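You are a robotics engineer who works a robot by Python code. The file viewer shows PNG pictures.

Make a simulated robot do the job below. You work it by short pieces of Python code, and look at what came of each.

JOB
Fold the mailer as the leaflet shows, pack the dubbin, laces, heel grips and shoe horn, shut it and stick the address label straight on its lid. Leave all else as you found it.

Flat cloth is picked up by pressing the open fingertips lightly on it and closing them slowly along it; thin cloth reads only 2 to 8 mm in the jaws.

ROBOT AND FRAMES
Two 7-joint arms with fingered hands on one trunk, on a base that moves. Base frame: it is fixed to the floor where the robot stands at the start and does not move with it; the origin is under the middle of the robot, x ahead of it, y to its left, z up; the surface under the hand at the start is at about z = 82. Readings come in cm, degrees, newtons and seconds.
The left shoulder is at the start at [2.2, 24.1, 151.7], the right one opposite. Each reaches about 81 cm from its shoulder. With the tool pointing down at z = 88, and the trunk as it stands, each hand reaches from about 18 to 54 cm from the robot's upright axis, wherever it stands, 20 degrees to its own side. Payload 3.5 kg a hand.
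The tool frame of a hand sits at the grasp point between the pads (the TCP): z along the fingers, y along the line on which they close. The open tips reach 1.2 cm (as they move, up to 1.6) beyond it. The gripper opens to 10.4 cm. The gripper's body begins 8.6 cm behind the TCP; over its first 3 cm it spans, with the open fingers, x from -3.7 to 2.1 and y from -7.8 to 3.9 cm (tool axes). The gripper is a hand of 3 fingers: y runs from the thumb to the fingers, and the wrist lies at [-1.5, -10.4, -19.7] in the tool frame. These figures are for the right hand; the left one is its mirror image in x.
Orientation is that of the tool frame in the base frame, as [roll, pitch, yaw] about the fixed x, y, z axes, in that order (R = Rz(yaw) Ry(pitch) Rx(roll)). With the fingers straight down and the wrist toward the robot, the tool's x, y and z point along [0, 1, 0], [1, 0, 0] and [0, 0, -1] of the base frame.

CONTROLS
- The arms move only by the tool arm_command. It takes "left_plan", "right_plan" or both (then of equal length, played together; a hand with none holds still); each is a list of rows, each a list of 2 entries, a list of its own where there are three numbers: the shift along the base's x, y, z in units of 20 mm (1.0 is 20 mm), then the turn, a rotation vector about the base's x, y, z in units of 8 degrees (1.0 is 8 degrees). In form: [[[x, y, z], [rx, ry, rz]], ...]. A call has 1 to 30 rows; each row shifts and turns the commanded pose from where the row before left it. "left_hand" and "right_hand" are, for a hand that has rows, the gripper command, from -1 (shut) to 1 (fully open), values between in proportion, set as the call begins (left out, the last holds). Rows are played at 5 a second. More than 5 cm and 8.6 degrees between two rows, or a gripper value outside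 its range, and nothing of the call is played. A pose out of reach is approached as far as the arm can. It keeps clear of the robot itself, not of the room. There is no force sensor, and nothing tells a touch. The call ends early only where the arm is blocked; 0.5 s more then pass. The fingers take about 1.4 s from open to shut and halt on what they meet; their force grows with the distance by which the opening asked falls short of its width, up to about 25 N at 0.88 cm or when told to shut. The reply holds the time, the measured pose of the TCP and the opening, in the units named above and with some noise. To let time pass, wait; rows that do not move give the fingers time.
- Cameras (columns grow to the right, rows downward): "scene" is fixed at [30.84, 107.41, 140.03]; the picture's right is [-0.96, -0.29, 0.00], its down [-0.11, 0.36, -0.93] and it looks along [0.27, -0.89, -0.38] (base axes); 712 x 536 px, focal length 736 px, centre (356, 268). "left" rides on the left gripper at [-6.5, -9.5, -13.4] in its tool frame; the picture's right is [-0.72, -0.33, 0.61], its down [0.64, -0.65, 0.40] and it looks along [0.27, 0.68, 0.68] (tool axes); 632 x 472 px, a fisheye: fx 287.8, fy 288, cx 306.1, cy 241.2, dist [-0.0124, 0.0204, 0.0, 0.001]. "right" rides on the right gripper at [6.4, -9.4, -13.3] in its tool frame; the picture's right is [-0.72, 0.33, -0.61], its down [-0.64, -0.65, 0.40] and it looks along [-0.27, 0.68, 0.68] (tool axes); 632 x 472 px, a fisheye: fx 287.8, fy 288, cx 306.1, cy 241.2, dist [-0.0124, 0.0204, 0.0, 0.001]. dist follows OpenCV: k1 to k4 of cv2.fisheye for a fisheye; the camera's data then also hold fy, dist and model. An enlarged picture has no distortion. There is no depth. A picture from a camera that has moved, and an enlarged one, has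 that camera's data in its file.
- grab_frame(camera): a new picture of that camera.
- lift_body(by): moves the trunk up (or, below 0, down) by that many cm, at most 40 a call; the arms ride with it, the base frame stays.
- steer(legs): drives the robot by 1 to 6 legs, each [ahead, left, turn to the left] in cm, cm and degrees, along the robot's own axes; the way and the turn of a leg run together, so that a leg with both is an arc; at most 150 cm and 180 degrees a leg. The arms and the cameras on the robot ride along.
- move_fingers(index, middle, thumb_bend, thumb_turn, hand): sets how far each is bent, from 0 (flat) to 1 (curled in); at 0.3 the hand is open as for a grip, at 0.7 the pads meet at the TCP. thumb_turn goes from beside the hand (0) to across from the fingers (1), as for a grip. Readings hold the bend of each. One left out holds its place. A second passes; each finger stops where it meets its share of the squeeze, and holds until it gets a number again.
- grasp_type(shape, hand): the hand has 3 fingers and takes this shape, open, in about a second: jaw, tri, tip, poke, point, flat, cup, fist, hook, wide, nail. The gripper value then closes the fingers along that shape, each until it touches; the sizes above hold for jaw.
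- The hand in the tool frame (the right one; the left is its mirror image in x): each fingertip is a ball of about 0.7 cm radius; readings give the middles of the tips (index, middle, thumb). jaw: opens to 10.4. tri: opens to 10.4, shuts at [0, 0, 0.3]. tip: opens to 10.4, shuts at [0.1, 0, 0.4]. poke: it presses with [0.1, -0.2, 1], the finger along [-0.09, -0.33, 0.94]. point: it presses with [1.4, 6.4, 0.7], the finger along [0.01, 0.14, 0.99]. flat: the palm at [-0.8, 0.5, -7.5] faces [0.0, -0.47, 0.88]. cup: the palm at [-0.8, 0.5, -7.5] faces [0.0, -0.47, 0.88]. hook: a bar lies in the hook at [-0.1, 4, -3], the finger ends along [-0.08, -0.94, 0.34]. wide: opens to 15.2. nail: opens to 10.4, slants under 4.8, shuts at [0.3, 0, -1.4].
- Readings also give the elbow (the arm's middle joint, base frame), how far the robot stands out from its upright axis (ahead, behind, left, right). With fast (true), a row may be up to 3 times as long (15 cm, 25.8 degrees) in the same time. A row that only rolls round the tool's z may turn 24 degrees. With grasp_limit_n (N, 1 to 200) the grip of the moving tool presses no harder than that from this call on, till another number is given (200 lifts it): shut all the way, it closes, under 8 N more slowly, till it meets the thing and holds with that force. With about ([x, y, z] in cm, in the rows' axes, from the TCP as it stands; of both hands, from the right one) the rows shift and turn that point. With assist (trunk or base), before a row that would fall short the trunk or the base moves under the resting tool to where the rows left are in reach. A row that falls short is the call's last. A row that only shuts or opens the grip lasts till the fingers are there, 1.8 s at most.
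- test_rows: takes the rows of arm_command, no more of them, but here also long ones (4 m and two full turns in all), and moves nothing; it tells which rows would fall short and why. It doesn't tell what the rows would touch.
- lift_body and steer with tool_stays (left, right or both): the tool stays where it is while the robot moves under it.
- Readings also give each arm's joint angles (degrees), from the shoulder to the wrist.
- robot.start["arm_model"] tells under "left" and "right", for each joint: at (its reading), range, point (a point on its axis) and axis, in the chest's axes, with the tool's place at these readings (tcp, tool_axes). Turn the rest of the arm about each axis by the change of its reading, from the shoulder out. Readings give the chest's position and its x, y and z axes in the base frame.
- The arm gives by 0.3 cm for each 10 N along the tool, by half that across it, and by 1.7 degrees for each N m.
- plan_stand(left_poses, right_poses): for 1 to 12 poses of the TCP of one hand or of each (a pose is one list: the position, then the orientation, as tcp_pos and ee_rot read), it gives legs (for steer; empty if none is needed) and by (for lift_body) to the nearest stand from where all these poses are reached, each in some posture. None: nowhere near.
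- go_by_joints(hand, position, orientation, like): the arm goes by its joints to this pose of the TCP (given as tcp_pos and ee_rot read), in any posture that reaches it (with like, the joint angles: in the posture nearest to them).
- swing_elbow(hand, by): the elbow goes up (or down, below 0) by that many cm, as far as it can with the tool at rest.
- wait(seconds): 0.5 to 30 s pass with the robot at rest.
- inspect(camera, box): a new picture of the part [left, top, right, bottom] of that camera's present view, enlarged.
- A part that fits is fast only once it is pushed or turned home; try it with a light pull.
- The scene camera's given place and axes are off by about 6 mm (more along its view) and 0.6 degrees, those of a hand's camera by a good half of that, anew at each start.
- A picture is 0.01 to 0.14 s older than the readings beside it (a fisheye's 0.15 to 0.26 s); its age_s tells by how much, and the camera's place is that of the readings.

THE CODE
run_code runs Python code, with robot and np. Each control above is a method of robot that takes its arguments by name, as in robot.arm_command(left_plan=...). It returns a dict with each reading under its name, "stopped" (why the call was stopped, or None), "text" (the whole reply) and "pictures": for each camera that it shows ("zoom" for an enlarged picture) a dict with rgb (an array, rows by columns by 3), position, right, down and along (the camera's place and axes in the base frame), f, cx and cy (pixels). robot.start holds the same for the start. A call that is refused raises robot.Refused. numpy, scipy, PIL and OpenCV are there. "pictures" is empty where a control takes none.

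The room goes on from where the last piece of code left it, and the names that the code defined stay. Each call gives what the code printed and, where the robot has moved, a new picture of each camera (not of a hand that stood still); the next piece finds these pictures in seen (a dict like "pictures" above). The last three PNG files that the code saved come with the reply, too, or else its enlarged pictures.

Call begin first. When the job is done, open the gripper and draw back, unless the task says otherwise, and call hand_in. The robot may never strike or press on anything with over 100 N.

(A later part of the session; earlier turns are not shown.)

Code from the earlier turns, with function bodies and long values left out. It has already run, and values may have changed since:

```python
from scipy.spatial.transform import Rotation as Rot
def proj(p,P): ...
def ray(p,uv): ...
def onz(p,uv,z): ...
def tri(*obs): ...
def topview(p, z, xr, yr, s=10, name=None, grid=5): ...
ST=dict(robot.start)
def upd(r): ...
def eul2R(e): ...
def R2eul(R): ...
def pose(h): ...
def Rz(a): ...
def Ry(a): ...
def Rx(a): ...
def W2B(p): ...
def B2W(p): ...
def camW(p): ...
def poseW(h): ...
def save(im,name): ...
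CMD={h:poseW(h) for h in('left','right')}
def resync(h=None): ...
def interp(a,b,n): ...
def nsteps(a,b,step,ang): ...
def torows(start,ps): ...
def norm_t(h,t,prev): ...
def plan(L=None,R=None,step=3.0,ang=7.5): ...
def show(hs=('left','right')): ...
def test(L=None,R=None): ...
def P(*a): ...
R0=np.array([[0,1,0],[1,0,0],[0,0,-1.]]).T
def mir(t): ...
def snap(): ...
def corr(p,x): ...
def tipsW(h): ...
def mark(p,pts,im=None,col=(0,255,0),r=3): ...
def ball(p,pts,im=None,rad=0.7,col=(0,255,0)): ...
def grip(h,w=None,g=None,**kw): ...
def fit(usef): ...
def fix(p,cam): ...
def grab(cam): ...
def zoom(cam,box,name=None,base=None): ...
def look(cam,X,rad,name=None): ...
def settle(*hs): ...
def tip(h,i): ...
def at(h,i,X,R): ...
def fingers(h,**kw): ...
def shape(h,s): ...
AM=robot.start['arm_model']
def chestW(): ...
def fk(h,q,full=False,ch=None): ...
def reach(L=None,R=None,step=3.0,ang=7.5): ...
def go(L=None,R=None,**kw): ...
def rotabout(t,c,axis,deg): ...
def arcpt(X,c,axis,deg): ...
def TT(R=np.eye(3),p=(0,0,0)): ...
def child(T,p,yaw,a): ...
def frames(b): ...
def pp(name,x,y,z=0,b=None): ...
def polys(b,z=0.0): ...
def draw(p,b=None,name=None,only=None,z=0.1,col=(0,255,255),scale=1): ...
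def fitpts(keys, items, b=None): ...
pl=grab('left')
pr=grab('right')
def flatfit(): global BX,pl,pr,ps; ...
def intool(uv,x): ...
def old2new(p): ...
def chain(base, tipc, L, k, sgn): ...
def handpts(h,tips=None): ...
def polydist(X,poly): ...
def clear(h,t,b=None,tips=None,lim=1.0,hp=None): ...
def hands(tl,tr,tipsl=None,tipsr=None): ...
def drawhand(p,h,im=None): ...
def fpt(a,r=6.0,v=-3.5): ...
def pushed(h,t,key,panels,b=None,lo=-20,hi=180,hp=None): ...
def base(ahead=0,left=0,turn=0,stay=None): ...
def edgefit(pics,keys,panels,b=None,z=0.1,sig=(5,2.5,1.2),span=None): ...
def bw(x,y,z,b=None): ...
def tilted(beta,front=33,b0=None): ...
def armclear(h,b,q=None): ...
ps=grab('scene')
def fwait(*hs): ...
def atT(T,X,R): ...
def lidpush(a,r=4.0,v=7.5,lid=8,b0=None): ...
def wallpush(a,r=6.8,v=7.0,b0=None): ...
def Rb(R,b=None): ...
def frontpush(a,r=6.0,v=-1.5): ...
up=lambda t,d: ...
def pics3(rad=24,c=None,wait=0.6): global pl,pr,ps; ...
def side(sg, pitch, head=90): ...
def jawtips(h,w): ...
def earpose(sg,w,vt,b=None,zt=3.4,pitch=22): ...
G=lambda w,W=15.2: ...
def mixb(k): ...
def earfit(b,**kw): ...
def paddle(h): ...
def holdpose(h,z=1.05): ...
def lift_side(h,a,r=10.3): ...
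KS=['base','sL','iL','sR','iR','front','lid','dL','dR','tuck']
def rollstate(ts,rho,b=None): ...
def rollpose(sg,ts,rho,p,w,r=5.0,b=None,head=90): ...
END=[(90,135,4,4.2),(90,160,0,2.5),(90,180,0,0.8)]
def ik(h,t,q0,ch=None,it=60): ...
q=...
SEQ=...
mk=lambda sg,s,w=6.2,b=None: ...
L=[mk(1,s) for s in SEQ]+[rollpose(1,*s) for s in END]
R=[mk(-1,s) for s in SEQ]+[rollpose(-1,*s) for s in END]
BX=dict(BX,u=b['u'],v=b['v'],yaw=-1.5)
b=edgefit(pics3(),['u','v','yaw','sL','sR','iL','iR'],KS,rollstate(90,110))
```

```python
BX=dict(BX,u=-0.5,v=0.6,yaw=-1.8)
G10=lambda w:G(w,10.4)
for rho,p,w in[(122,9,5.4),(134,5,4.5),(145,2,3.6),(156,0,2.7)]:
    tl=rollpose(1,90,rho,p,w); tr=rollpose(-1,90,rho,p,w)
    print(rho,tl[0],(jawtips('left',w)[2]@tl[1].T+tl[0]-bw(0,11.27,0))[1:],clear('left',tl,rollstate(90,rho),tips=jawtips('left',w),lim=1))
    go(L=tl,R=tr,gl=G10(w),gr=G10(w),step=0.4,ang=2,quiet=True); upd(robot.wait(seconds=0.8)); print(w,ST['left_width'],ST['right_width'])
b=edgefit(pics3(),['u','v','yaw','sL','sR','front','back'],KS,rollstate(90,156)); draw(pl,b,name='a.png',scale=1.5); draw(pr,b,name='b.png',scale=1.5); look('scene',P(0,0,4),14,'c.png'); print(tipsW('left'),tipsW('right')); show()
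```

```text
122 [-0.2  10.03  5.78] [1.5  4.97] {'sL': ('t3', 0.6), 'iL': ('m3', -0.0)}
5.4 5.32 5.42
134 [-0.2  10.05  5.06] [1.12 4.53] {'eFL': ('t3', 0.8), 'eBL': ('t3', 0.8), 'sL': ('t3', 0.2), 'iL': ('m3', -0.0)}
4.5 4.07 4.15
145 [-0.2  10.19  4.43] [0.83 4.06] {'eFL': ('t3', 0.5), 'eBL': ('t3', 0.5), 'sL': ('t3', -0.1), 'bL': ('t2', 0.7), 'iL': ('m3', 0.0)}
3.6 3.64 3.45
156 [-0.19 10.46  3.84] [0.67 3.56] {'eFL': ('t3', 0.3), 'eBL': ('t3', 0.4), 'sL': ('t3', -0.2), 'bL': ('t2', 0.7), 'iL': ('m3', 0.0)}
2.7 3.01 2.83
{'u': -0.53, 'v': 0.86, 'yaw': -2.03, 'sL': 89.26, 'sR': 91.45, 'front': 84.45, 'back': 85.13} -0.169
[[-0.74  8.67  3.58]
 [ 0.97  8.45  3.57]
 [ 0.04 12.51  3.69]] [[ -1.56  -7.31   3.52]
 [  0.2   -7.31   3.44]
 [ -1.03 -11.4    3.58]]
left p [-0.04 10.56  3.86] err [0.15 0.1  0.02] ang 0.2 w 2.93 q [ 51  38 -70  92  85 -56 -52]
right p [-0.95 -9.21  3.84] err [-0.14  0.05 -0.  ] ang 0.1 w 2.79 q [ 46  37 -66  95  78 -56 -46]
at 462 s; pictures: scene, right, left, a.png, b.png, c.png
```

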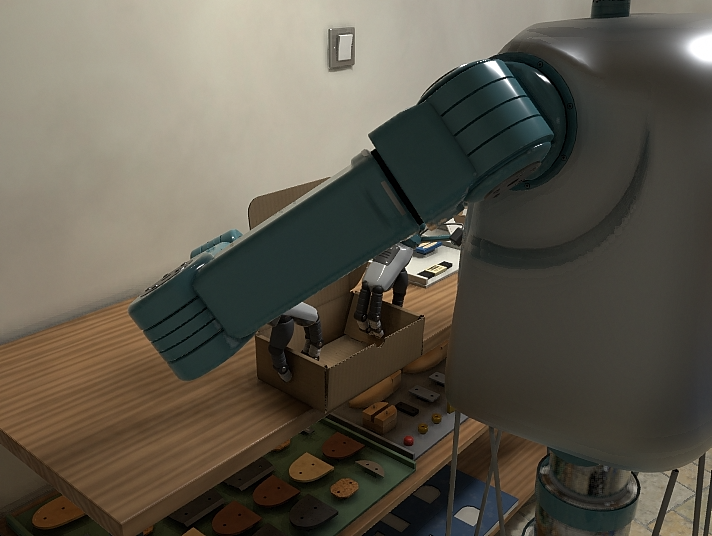

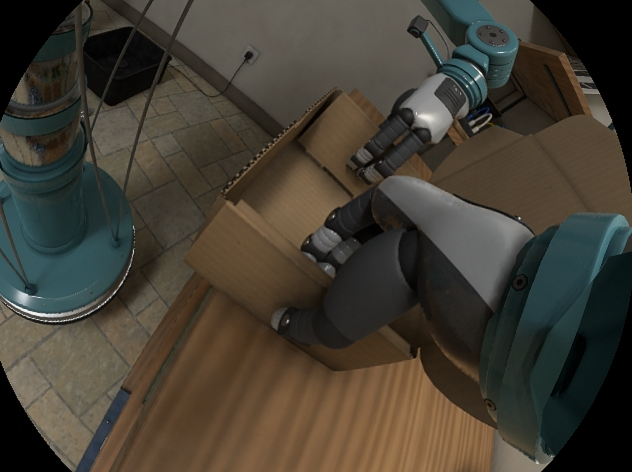

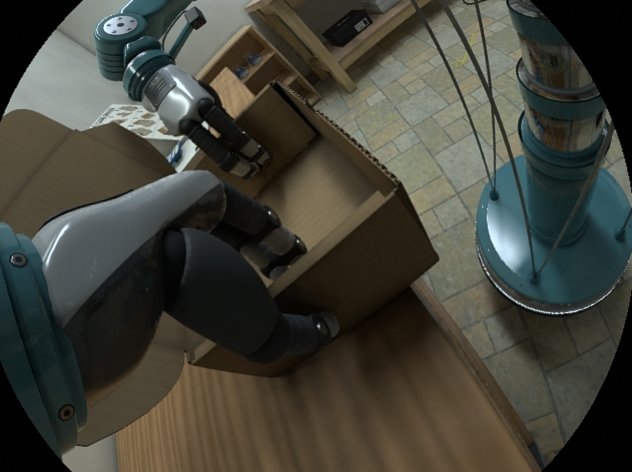

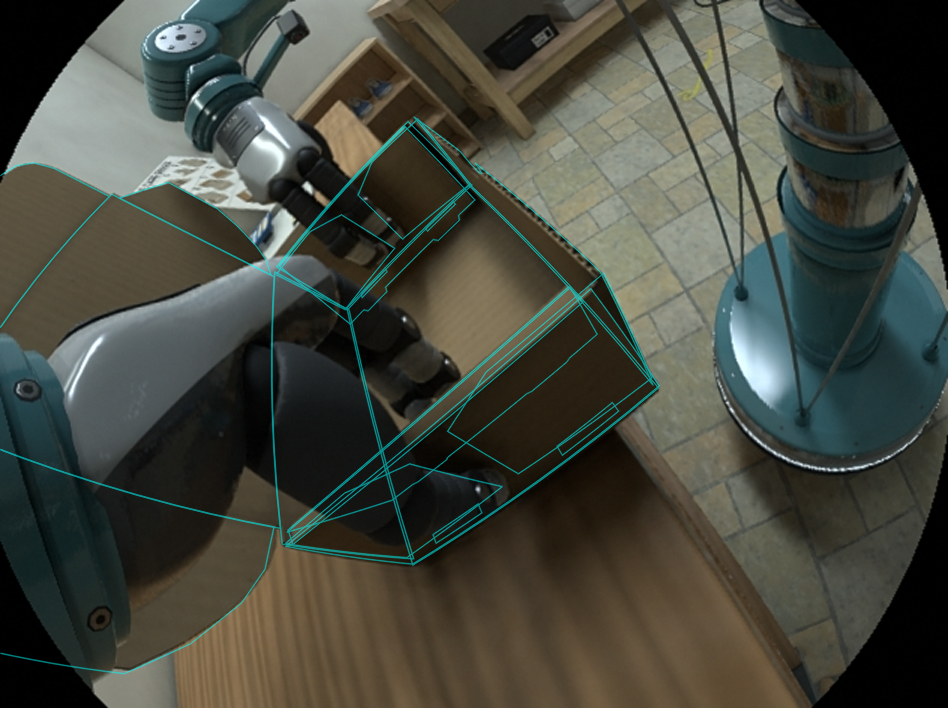

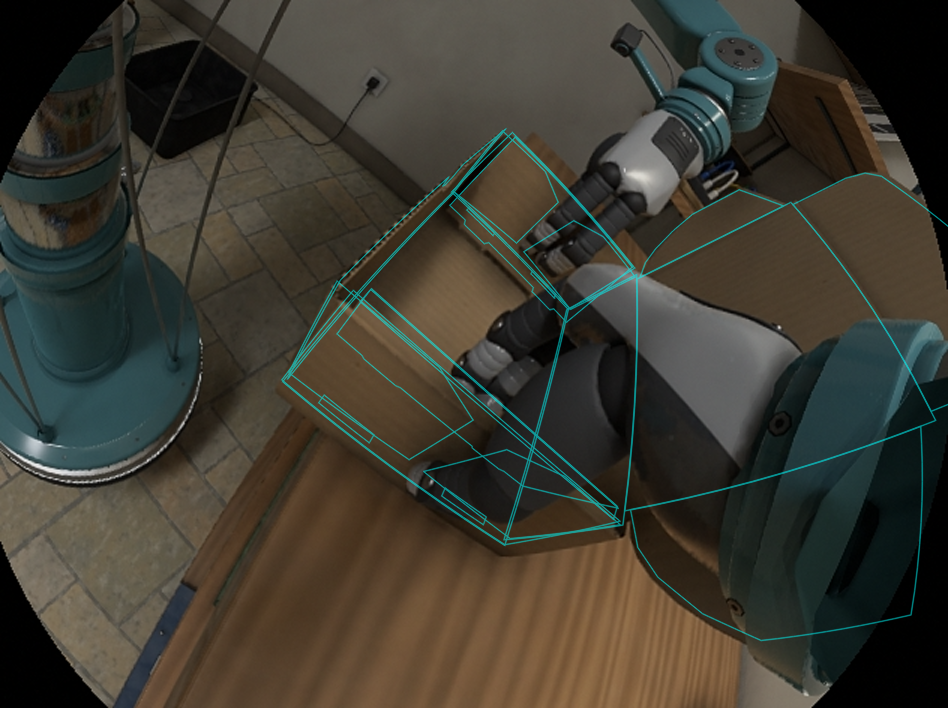

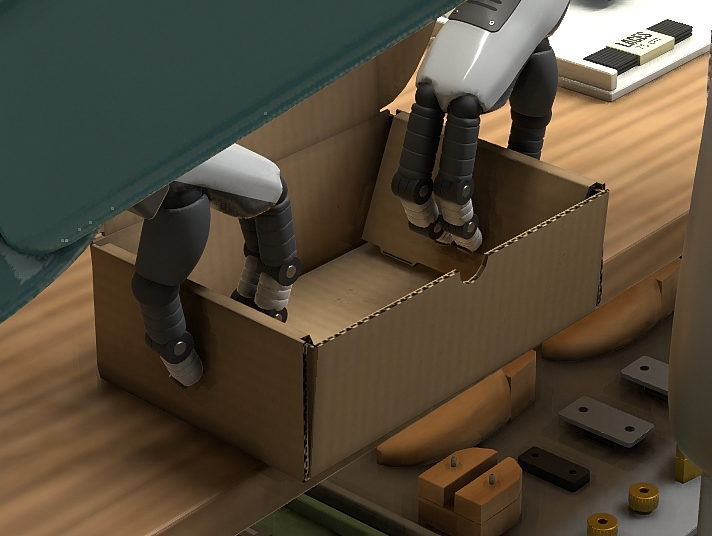

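```python
BX=dict(BX,u=-0.5,v=0.65,yaw=-1.9)
for rho,p,w,wc in[(167,0,1.8,1.7),(176,0,1.0,0.8),(180,0,0.7,0)]:
    tl=rollpose(1,90,rho,p,w,r=4.8); tr=rollpose(-1,90,rho,p,w,r=4.8)
    go(L=tl,R=tr,gl=G10(wc),gr=G10(wc),step=0.4,ang=2,quiet=True); upd(robot.wait(seconds=1.0)); print(w,ST['left_width'],ST['right_width'],tl[0],tr[0])
upd(robot.wait(seconds=1.0)); show()
look('scene',P(0,0,4),14,'c.png'); look('left',bw(0,-10.5,1),7,'a.png'); look('right',bw(0,10.5,1),7,'b.png'); print(tipsW('left'),tipsW('right'))
```

```text
1.8 2.24 2.31 [-0.16 10.95  3.52] [-0.84 -9.65  3.52]
1.0 1.88 1.95 [-0.15 11.27  3.22] [-0.85 -9.97  3.22]
0.7 1.78 1.96 [-0.14 11.45  3.13] [ -0.86 -10.15   3.13]
left p [ 0.14 11.34  3.8 ] err [ 0.28 -0.12  0.67] ang 0.5 w 1.75 q [ 50  38 -70  91  86 -56 -54]
right p [ -1.04 -10.12   3.45] err [-0.19  0.04  0.32] ang 0.4 w 1.95 q [ 46  38 -66  95  79 -56 -47]
[[-0.38 10.08  3.54]
 [ 1.16  9.92  3.63]
 [ 0.16 12.68  3.63]] [[ -1.46  -8.78   3.26]
 [  0.14  -8.84   3.38]
 [ -0.96 -11.44   3.29]]
at 470 s; pictures: scene, right, left, c.png, a.png, b.png
```

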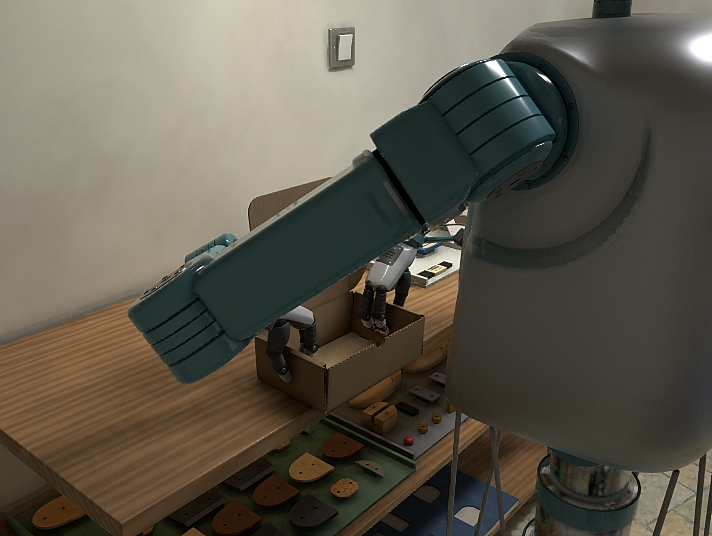

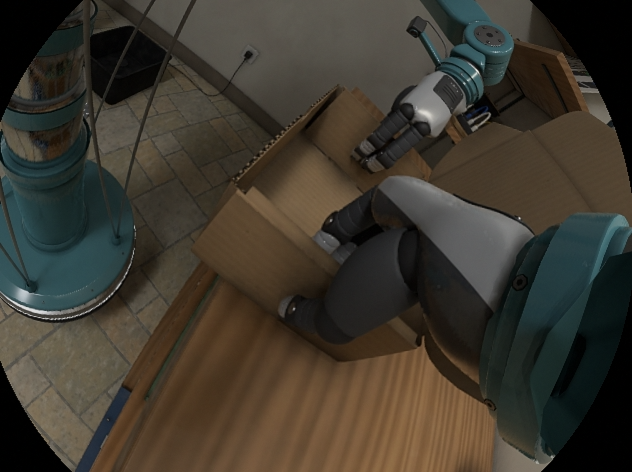

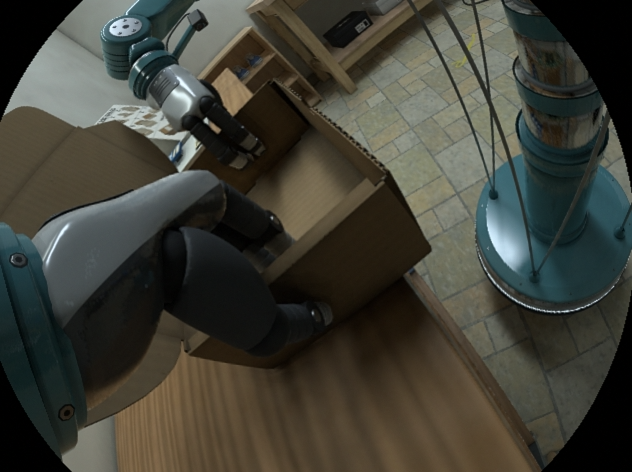

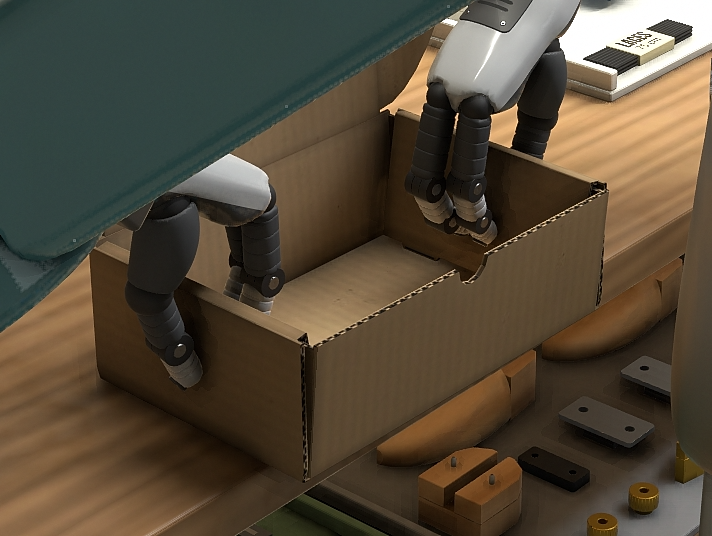

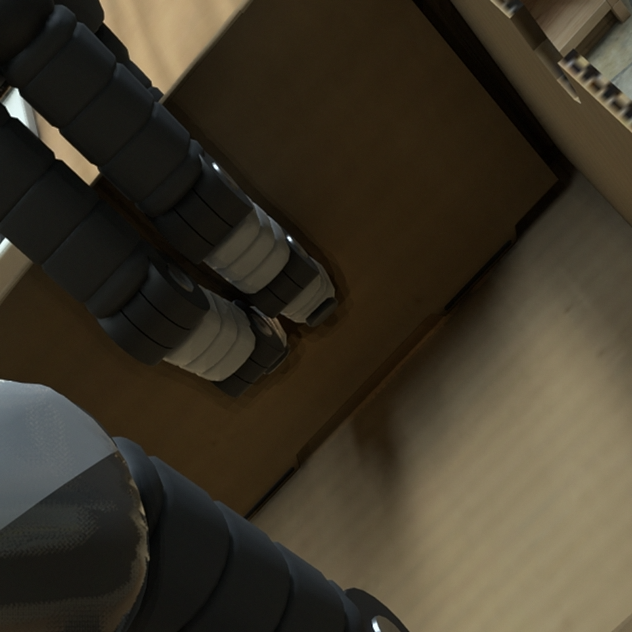

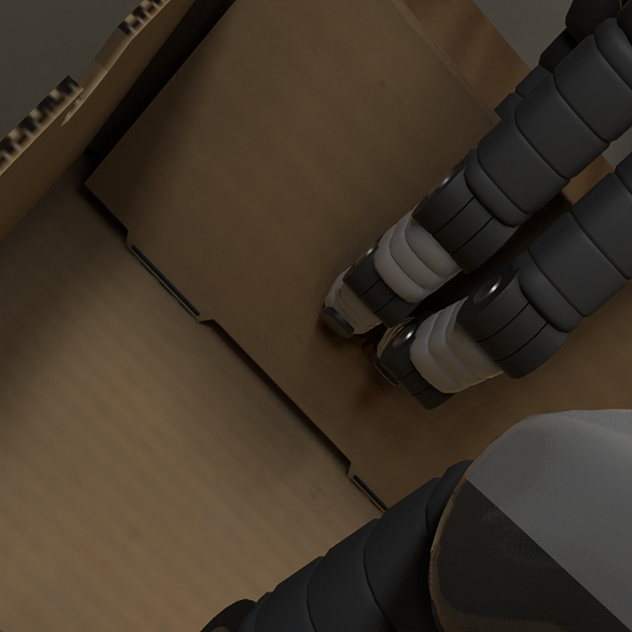

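```python
for dl,dr in((0.4,0.2),(0.35,0.25),(0.25,0.25)):
    go(L=up(CMD['left'],(0,0,dl)),R=up(CMD['right'],(0,0,dr)),gl=-1,gr=-1,step=0.2); upd(robot.wait(seconds=1.0)); print(ST['left_width'],ST['right_width'],ST['left_fingertips'],ST['right_fingertips'])
look('scene',P(0,0,4),14,'c.png'); look('left',bw(0,-10.5,1),7,'a.png'); look('right',bw(0,10.5,1),7,'b.png')
```

```text
left p [-0.04 11.67  3.59] err [0.1  0.22 0.06] ang 0.2 w 1.65 q [ 50  39 -70  92  86 -56 -54]
right p [ -0.88 -10.15   3.54] err [-0.02  0.    0.21] ang 0.2 w 1.77 q [ 47  39 -67  95  80 -55 -47]
1.34 1.71 [[-0.66, 1.01, 0.2], [1.11, 0.95, 0.11], [-0.09, -0.91, 0.12]] [[0.65, 1.11, 0.11], [-1.13, 1.17, 0.07], [-0.04, -1.33, 0.15]]
left p [-0.04 11.6   3.85] err [ 0.1   0.14 -0.03] ang 0.2 w 1.31 q [ 50  39 -70  92  86 -57 -53]
right p [ -0.9  -10.27   3.47] err [-0.04 -0.12 -0.11] ang 0.1 w 1.31 q [ 47  39 -67  95  80 -56 -47]
1.19 1.09 [[-0.56, 1.03, 0.3], [0.96, 1.01, 0.08], [-0.12, -0.91, 0.06]] [[0.39, 0.81, 0.32], [-1.12, 0.9, 0.13], [-0.08, -1.04, 0.11]]
left p [ 0.01 11.6   4.04] err [ 0.15  0.14 -0.09] ang 0.2 w 1.19 q [ 50  39 -70  92  86 -57 -53]
right p [ -1.1  -10.27   3.63] err [-0.24 -0.11 -0.2 ] ang 0.1 w 1.07 q [ 47  39 -67  96  80 -56 -46]
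1.19 1.07 [[-0.56, 1.03, 0.3], [0.96, 1.01, 0.08], [-0.12, -0.91, 0.06]] [[0.39, 0.81, 0.32], [-1.12, 0.9, 0.13], [-0.08, -1.04, 0.11]]
at 476 s; pictures: scene, right, left, c.png, a.png, b.png
```

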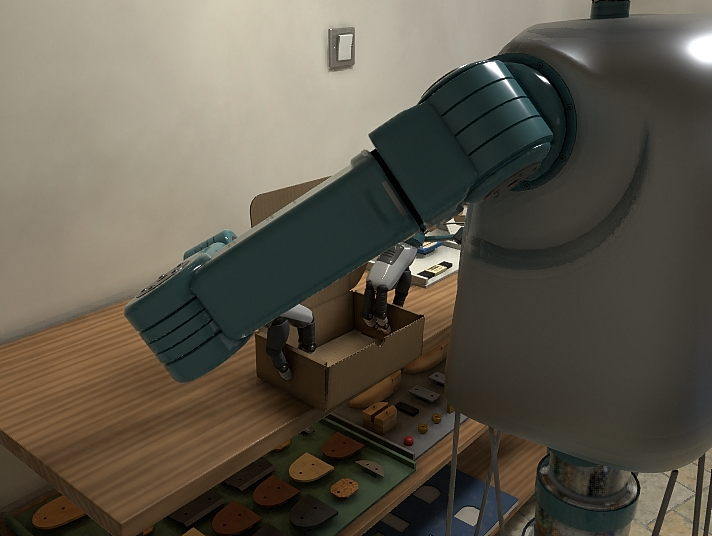

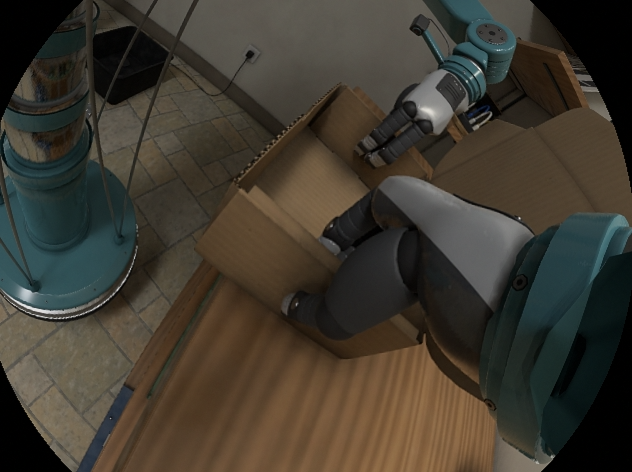

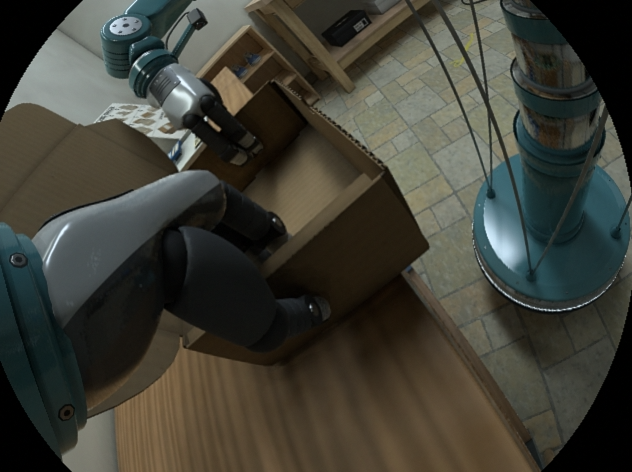

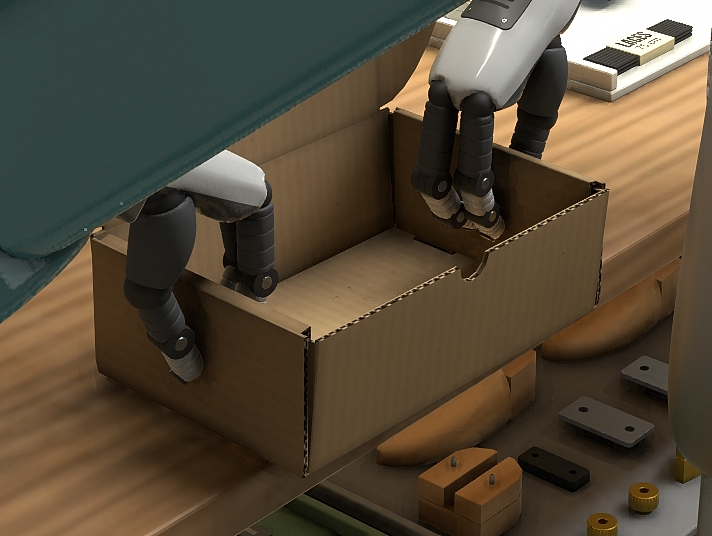

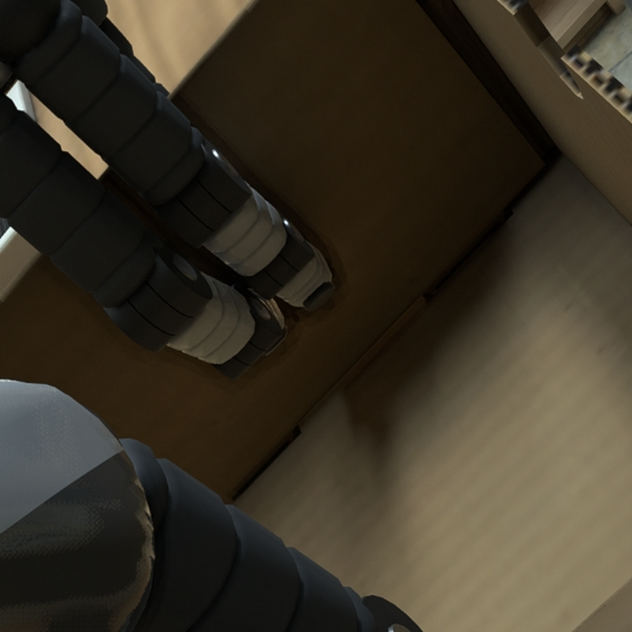

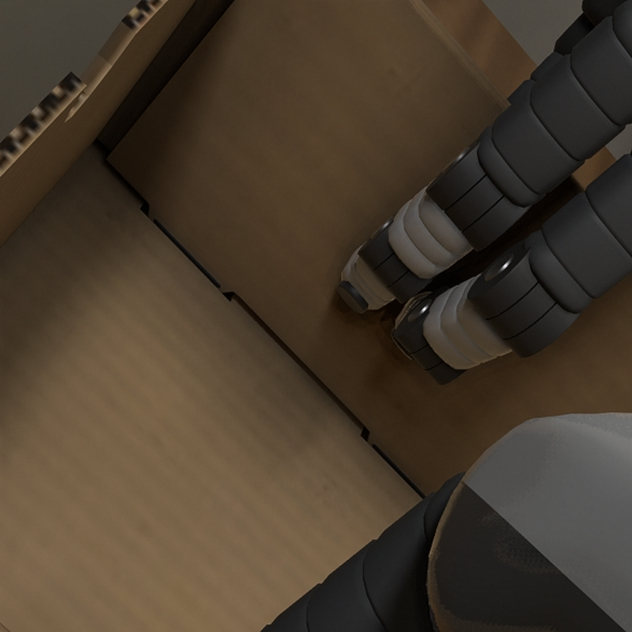

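```python
c0=P(BX['u'],BX['v'],0)
def carry(t,d,yaw): 
    t=rotabout(t,c0,(0,0,1),yaw); return (t[0]+np.asarray(d,float),t[1])
L0,R0_=CMD['left'],CMD['right']; D=P(4,0,0)-c0
go(L=[up(L0,(0,0,0.8)),carry(L0,D+P(0,0,0.8),1.9),carry(L0,D+P(0,0,-0.4),1.9)],R=[up(R0_,(0,0,0.8)),carry(R0_,D+P(0,0,0.8),1.9),carry(R0_,D+P(0,0,-0.3),1.9)],step=0.7)
go(L=CMD['left'],R=CMD['right'],gl=G10(3.5),gr=G10(3.5)); fwait('left','right')
BX=rollstate(90,180,dict(BX,u=4,v=0,yaw=0))
look('scene',P(4,0,4),14,'c.png'); look('left',bw(0,-10.5,1),7,'a.png'); look('right',bw(0,10.5,1),7,'b.png')
```

```text
left p [ 4.07 11.16  3.67] err [ 0.07  0.35 -0.06] ang 0.5 w 1.2 q [ 54  33 -70  81  89 -58 -58]
right p [  3.9  -10.92   3.52] err [-0.1  -0.11 -0.01] ang 0.4 w 1.05 q [ 51  33 -65  81  86 -60 -57]
left p [ 4.12 10.63  3.73] err [ 0.12 -0.18  0.  ] ang 0.5 w 3.43 q [ 54  33 -69  81  89 -58 -58]
right p [  3.87 -10.7    3.46] err [-0.13  0.11 -0.07] ang 0.3 w 3.56 q [ 51  33 -65  81  86 -60 -57]
left [[-0.74, 2.33, 0.38], [1.13, 2.41, 0.4], [0.0, -2.48, 0.34]] [0.57, 0.57, 0.57, 1.0]
right [[0.58, 2.49, 0.35], [-1.09, 2.37, 0.28], [-0.03, -2.47, 0.3]] [0.57, 0.57, 0.56, 1.0]
at 481 s; pictures: scene, right, left, c.png, a.png, b.png
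```

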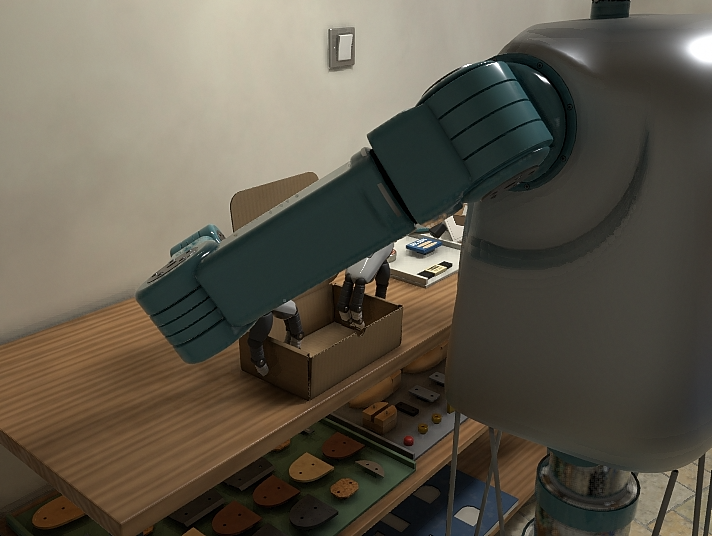

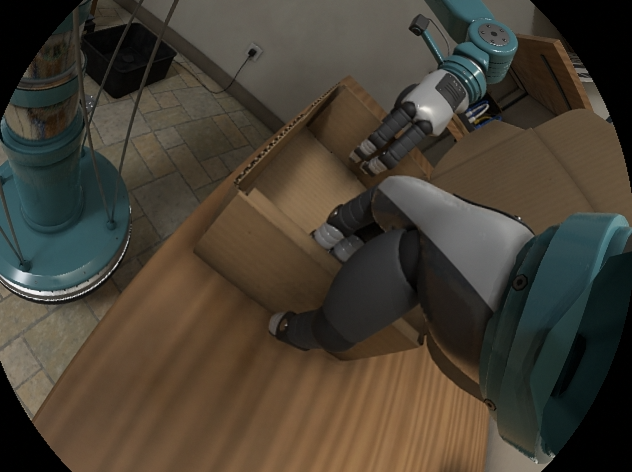

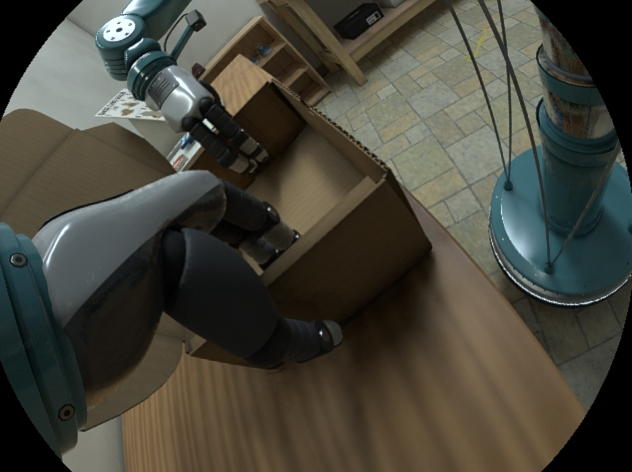

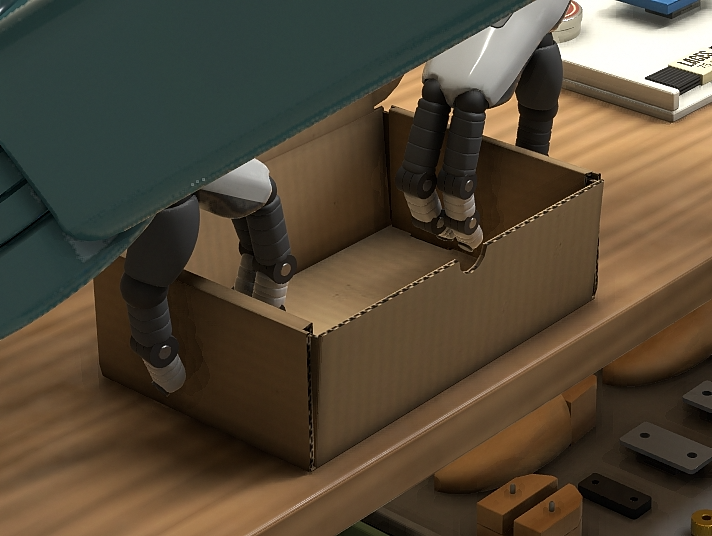

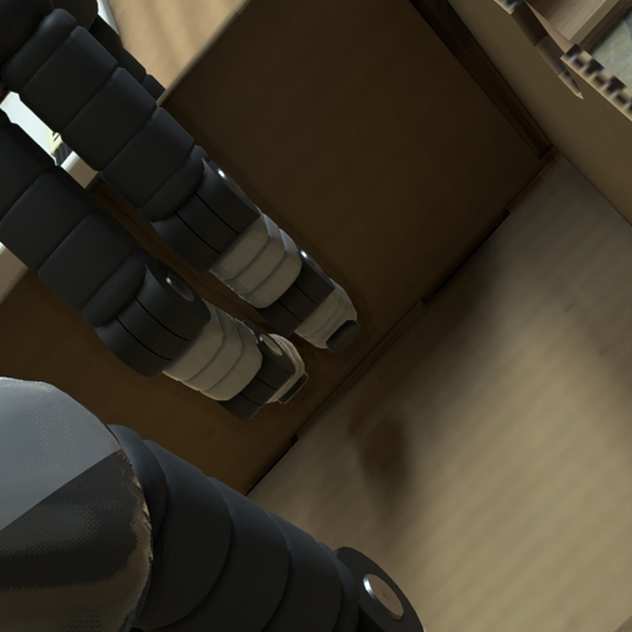

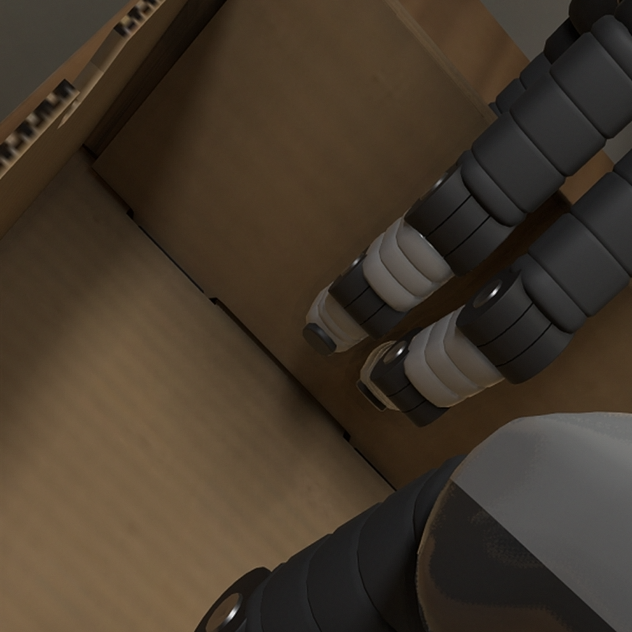

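```python
go(L=[up(CMD['left'],(0,0,8)),(P(-4,16,14),Rz(-55)@R0)],R=[up(CMD['right'],(0,0,8)),(P(-4,-16,14),Rz(55)@R0)],step=1.5)
b=edgefit(pics3(),['u','v','yaw','sL','sR','front','back','lid'],KS,dict(BX,front=85,back=85)); BX=dict(b)
draw(ps,b,name='c.png'); za=look('left',bw(0,-10.5,2),9); zb=look('right',bw(0,10.5,2),9); save(za['rgb'],'a.png'); save(zb['rgb'],'b.png')
```

```text
left p [-3.74 15.9  13.96] err [ 0.26 -0.1  -0.04] ang 0.5 w 3.43 q [ 49  60 -64 128  58 -54  10]
right p [ -4.12 -15.91  13.79] err [-0.12  0.09 -0.21] ang 0.2 w 3.6 q [ 44  60 -59 129  58 -56   8]
{'u': 3.81, 'v': -0.02, 'yaw': 0.47, 'sL': 86.64, 'sR': 88.26, 'front': 86.11, 'back': 83.91, 'lid': 1.96} -0.273
at 485 s; pictures: scene, right, left, c.png, a.png, b.png
```

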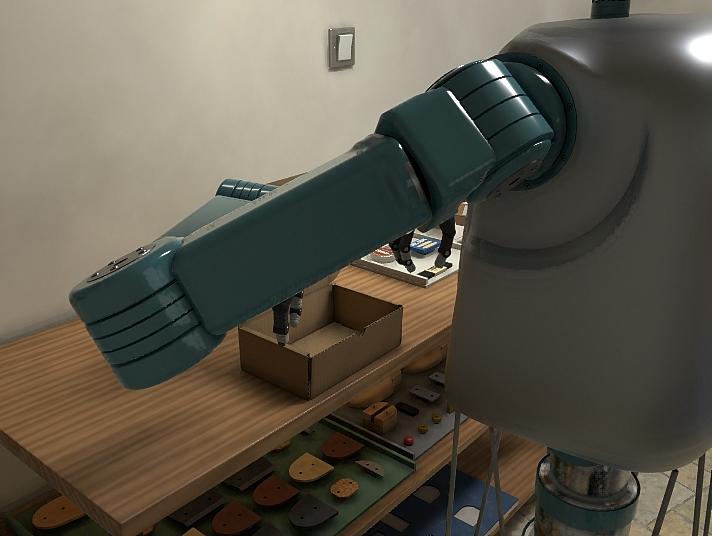

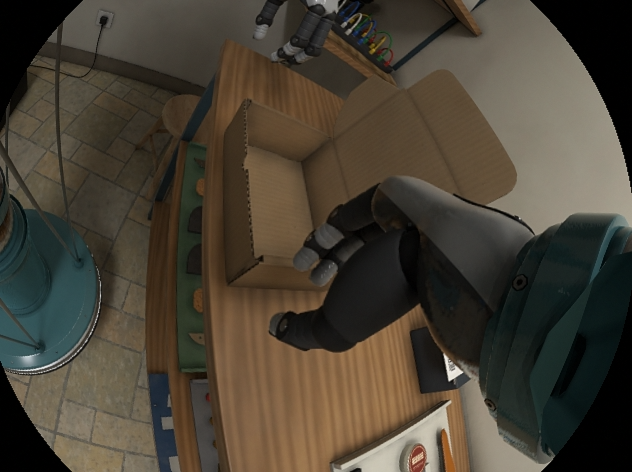

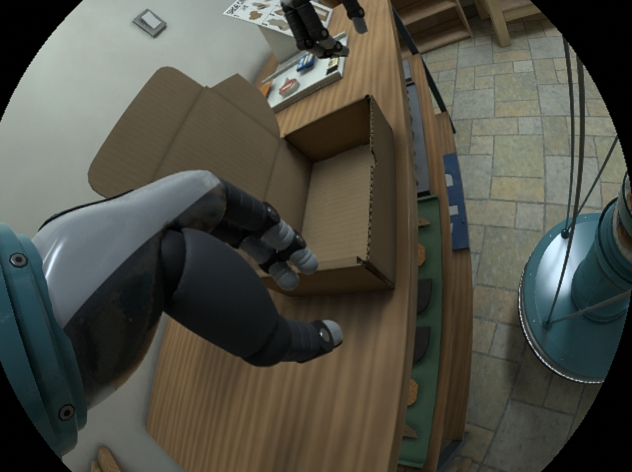

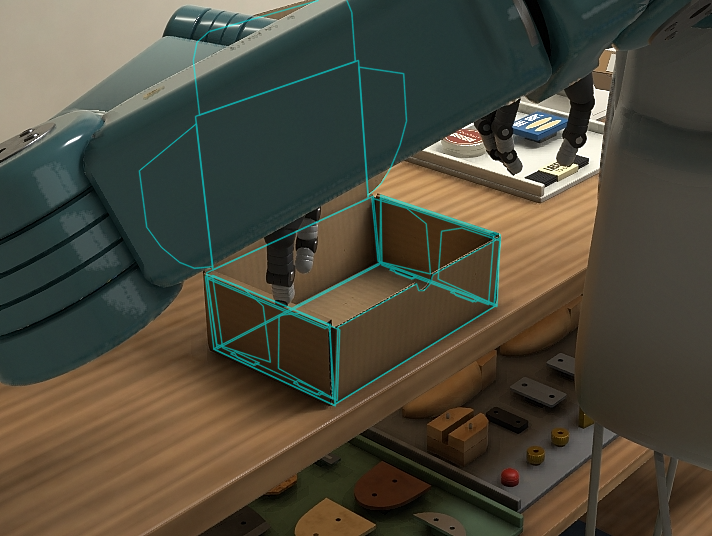

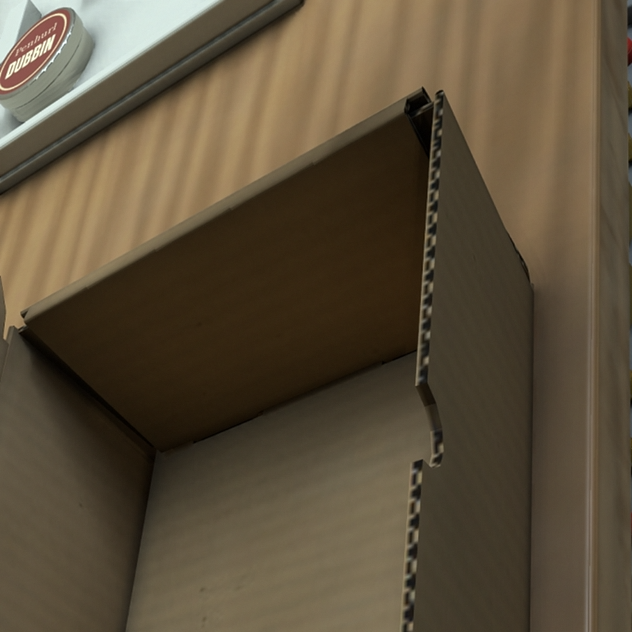

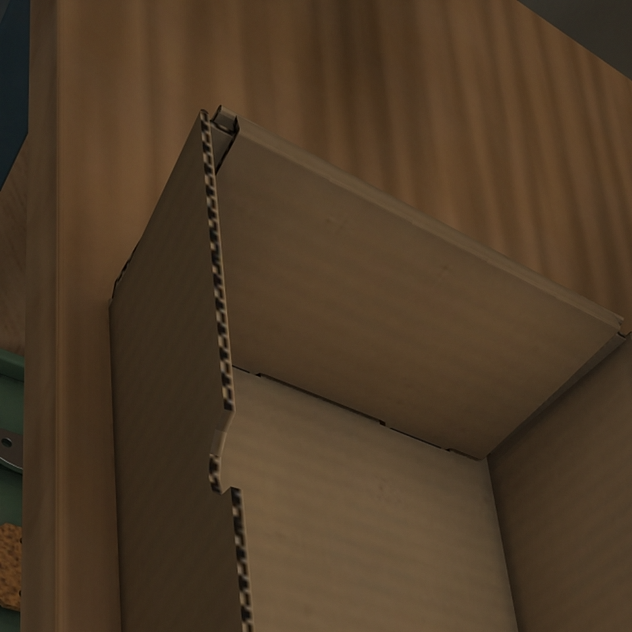

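```python
go(L=(P(-12,24,18),Rz(-30)@R0),R=(P(-6,-28,18),Rz(20)@R0))
base(0,-14,0); base(0,0,22); base(2,-1,0); show()
VW=[]
for t in[(P(12,-50,15),Rz(-15)@R0),(P(20,-52,13),Rz(5)@R0),(P(22,-58,14),Rz(35)@R0)]:
    s=reach(R=t)
    if not s.startswith('every'): print(s); continue
    go(R=t); upd(robot.wait(seconds=0.5)); VW.append(look('right',P(22,-45,2),16)); VW[-1]['full']=grab('right')
for n,p in zip('abc',VW): save(p['rgb'],n+'.png')
```

```text
Traceback (most recent call last):
  File "code84", line 2, in <module>
    go(L=(P(-12,24,18),Rz(-30)@R0),R=(P(-6,-28,18),Rz(20)@R0))
    ~~^^^^^^^^^^^^^^^^^^^^^^^^^^^^^^^^^^^^^^^^^^^^^^^^^^^^^^^^
  File "code19", line 10, in go
    if not s.startswith('every'): raise RuntimeError('UNREACHABLE '+s)
                                  ^^^^^^^^^^^^^^^^^^^^^^^^^^^^^^^^^^^^
RuntimeError: UNREACHABLE left hand would fall short: row 4, 5 (row 4: joint 4 at its end (1 is at the shoulder); short by 2.4 cm and 5.0 degrees; the last pose is in reach with the trunk moved by 10.0 cm; with assist the robot looks for a place from which the rows are in reach)
left fingertips at the last pose, as now bent (base frame): [[62.9, 34.2, 99.6], [64.4, 35.3, 99.6], [60.5, 38.5, 99.7]]
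right fingertips at the last pose, as now bent (base frame): [[49.9, -13.0, 99.5], [49.7, -14.7, 99.6], [44.8, -13.4, 99.6]]
at 485 s; pictures: scene
```

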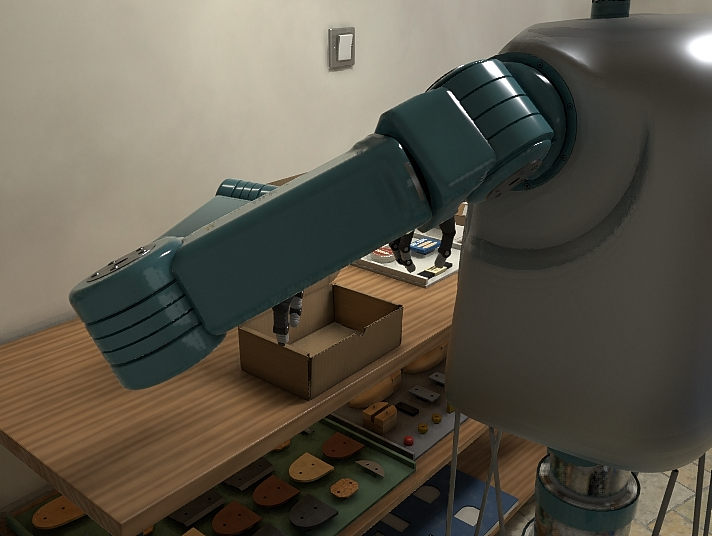

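```python
go(L=(P(-6,26,13),Rz(-50)@R0),R=(P(0,-30,15),Rz(25)@R0))
base(0,0,22,'both'); base(-2.5,-14,0,'both'); show()
VW=[]
for t in[(P(12,-50,13),Rz(-15)@R0),(P(20,-52,12),Rz(5)@R0),(P(20,-50,14),Rz(35)@R0)]:
    s=reach(R=t)
    if not s.startswith('every'): print(s); continue
    go(R=t); upd(robot.wait(seconds=0.5)); VW.append(look('right',P(22,-45,2),16)); VW[-1]['full']=grab('right')
for n,p in zip('abc',VW): save(p['rgb'],n+'.png')
```

```text
left p [-5.92 26.06 12.82] err [ 0.08  0.06 -0.18] ang 0.4 w 3.43 q [ 42  80 -63 129  67 -38   0]
right p [ -0.09 -29.96  14.77] err [-0.09  0.04 -0.23] ang 0.1 w 3.6 q [ 37  78 -51 124  56 -46  26]
robot [-41.16   0.1 ] 21.8
robot [-40.36  -3.98] 21.700000000000003
left p [-5.86 25.91 13.04] err [0. 0. 0.] ang 0.0 w 3.43 q [ 56  50 -65 107  80 -56 -25]
right p [ -0.28 -29.87  14.97] err [0. 0. 0.] ang 0.0 w 3.6 q [ 46 112 -85 143  18 -30  74]
right p [ 12.01 -49.82  12.96] err [ 0.01  0.18 -0.04] ang 0.3 w 3.6 q [ 41 107 -78 106  42 -26  79]
right p [ 19.97 -51.94  11.93] err [-0.03  0.06 -0.07] ang 0.3 w 3.6 q [ 30  93 -60  75 111 -22 -11]
right p [ 20.03 -50.02  13.87] err [ 0.03 -0.02 -0.13] ang 0.2 w 3.6 q [ 37  88 -58  62 137 -44 -63]
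at 498 s; pictures: scene, right, left, a.png, b.png, c.png
```

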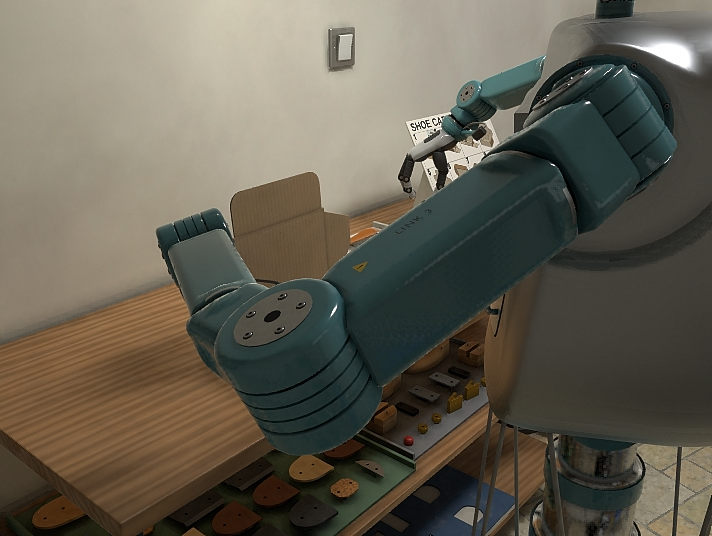

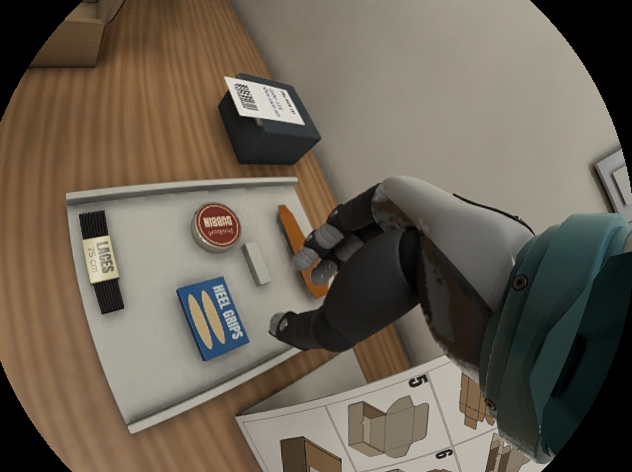

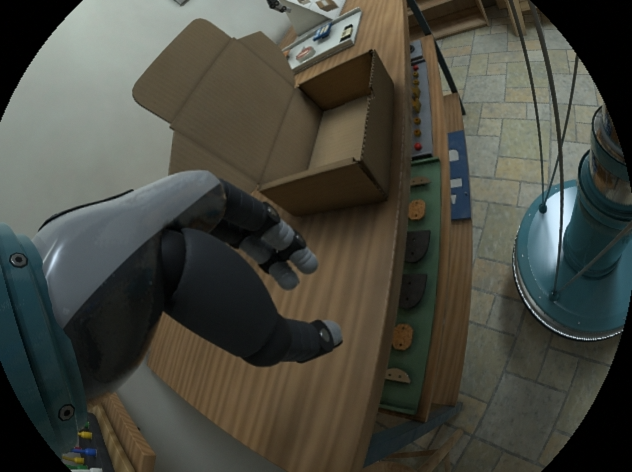

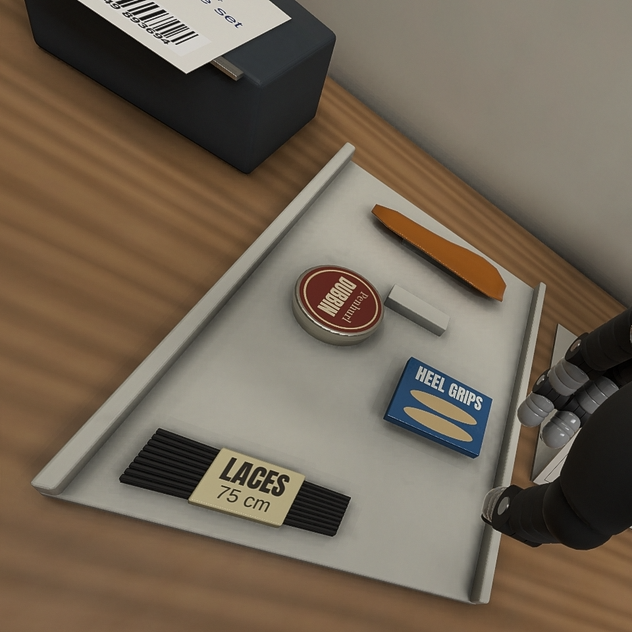

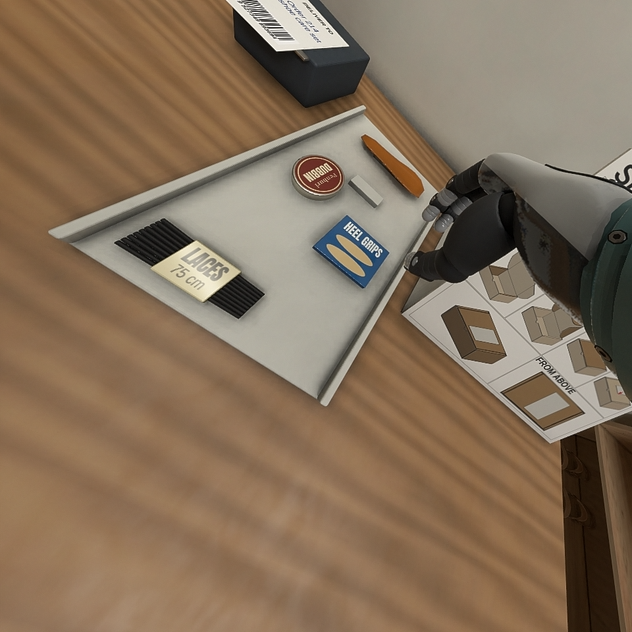

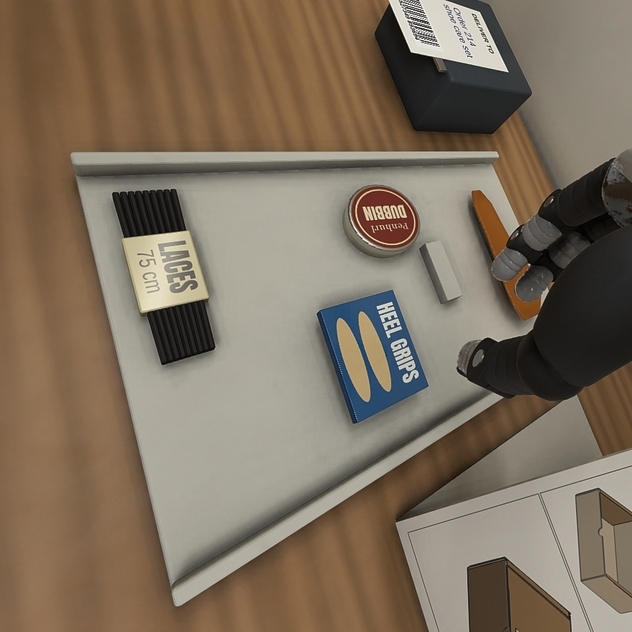

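```python
A,B_,C=VW
for n,a,c in[('lace LB',(160,429),(175,189)),('lace LF',(120,478),(114,192)),('lace RF',(334,536),(163,363)),('lace RB',(351,497),(215,347)),('band LB',(222,447),(187,230)),('band RF',(282,527),(141,313)),
 ('heel BL',(410,357),(393,290)),('heel FL',(384,416),(318,312)),('heel FR',(478,456),(357,421)),('heel BR',(492,398),(428,386)),('dubbin',(340,299),(385,216)),('horn L',(376,209),(477,193)),('block BL',(395,285),(440,240)),('rim FL',(35,483),(72,155)),('rim BL',(350,144),(497,153)),('label FR',(187,73),(411,52))]:
    print(n,*tri((A,a),(C,c)))
topview(A,2.5,(5,42),(-60,-18),20,'a.png',grid=2); topview(C,2.5,(5,42),(-60,-18),20,'b.png',grid=2)
look('scene',P(22,-45,2),14,'c.png')
```

```text
lace LB [ 11.4  -36.28   1.76] [0.03 0.03]
lace LF [  8.92 -36.2    1.67] [0.01 0.01]
lace RF [  9.   -45.66   1.3 ] [0.03 0.03]
lace RB [ 11.13 -45.68   1.58] [0.02 0.02]
band LB [ 11.43 -38.87   1.79] [0.08 0.08]
band RF [  8.69 -43.01   1.75] [0.02 0.02]
heel BL [ 21.34 -45.65   2.4 ] [0. 0.]
heel FL [ 16.31 -45.57   2.25] [0.06 0.06]
heel FR [ 16.1  -52.45   2.85] [0.03 0.03]
heel BR [ 21.12 -52.6    2.72] [0.06 0.06]
dubbin [ 22.96 -39.97   2.35] [0.04 0.04]
horn L [ 33.41 -38.79   1.86] [0. 0.]
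block BL [ 27.11 -42.66   1.93] [0.03 0.03]
rim FL [  7.82 -34.18   2.13] [0.07 0.07]
rim BL [ 38.29 -34.59   2.13] [0.04 0.04]
label FR [ 27.03 -28.86   7.86] [0. 0.]
at 498 s; pictures: a.png, b.png, c.png
```

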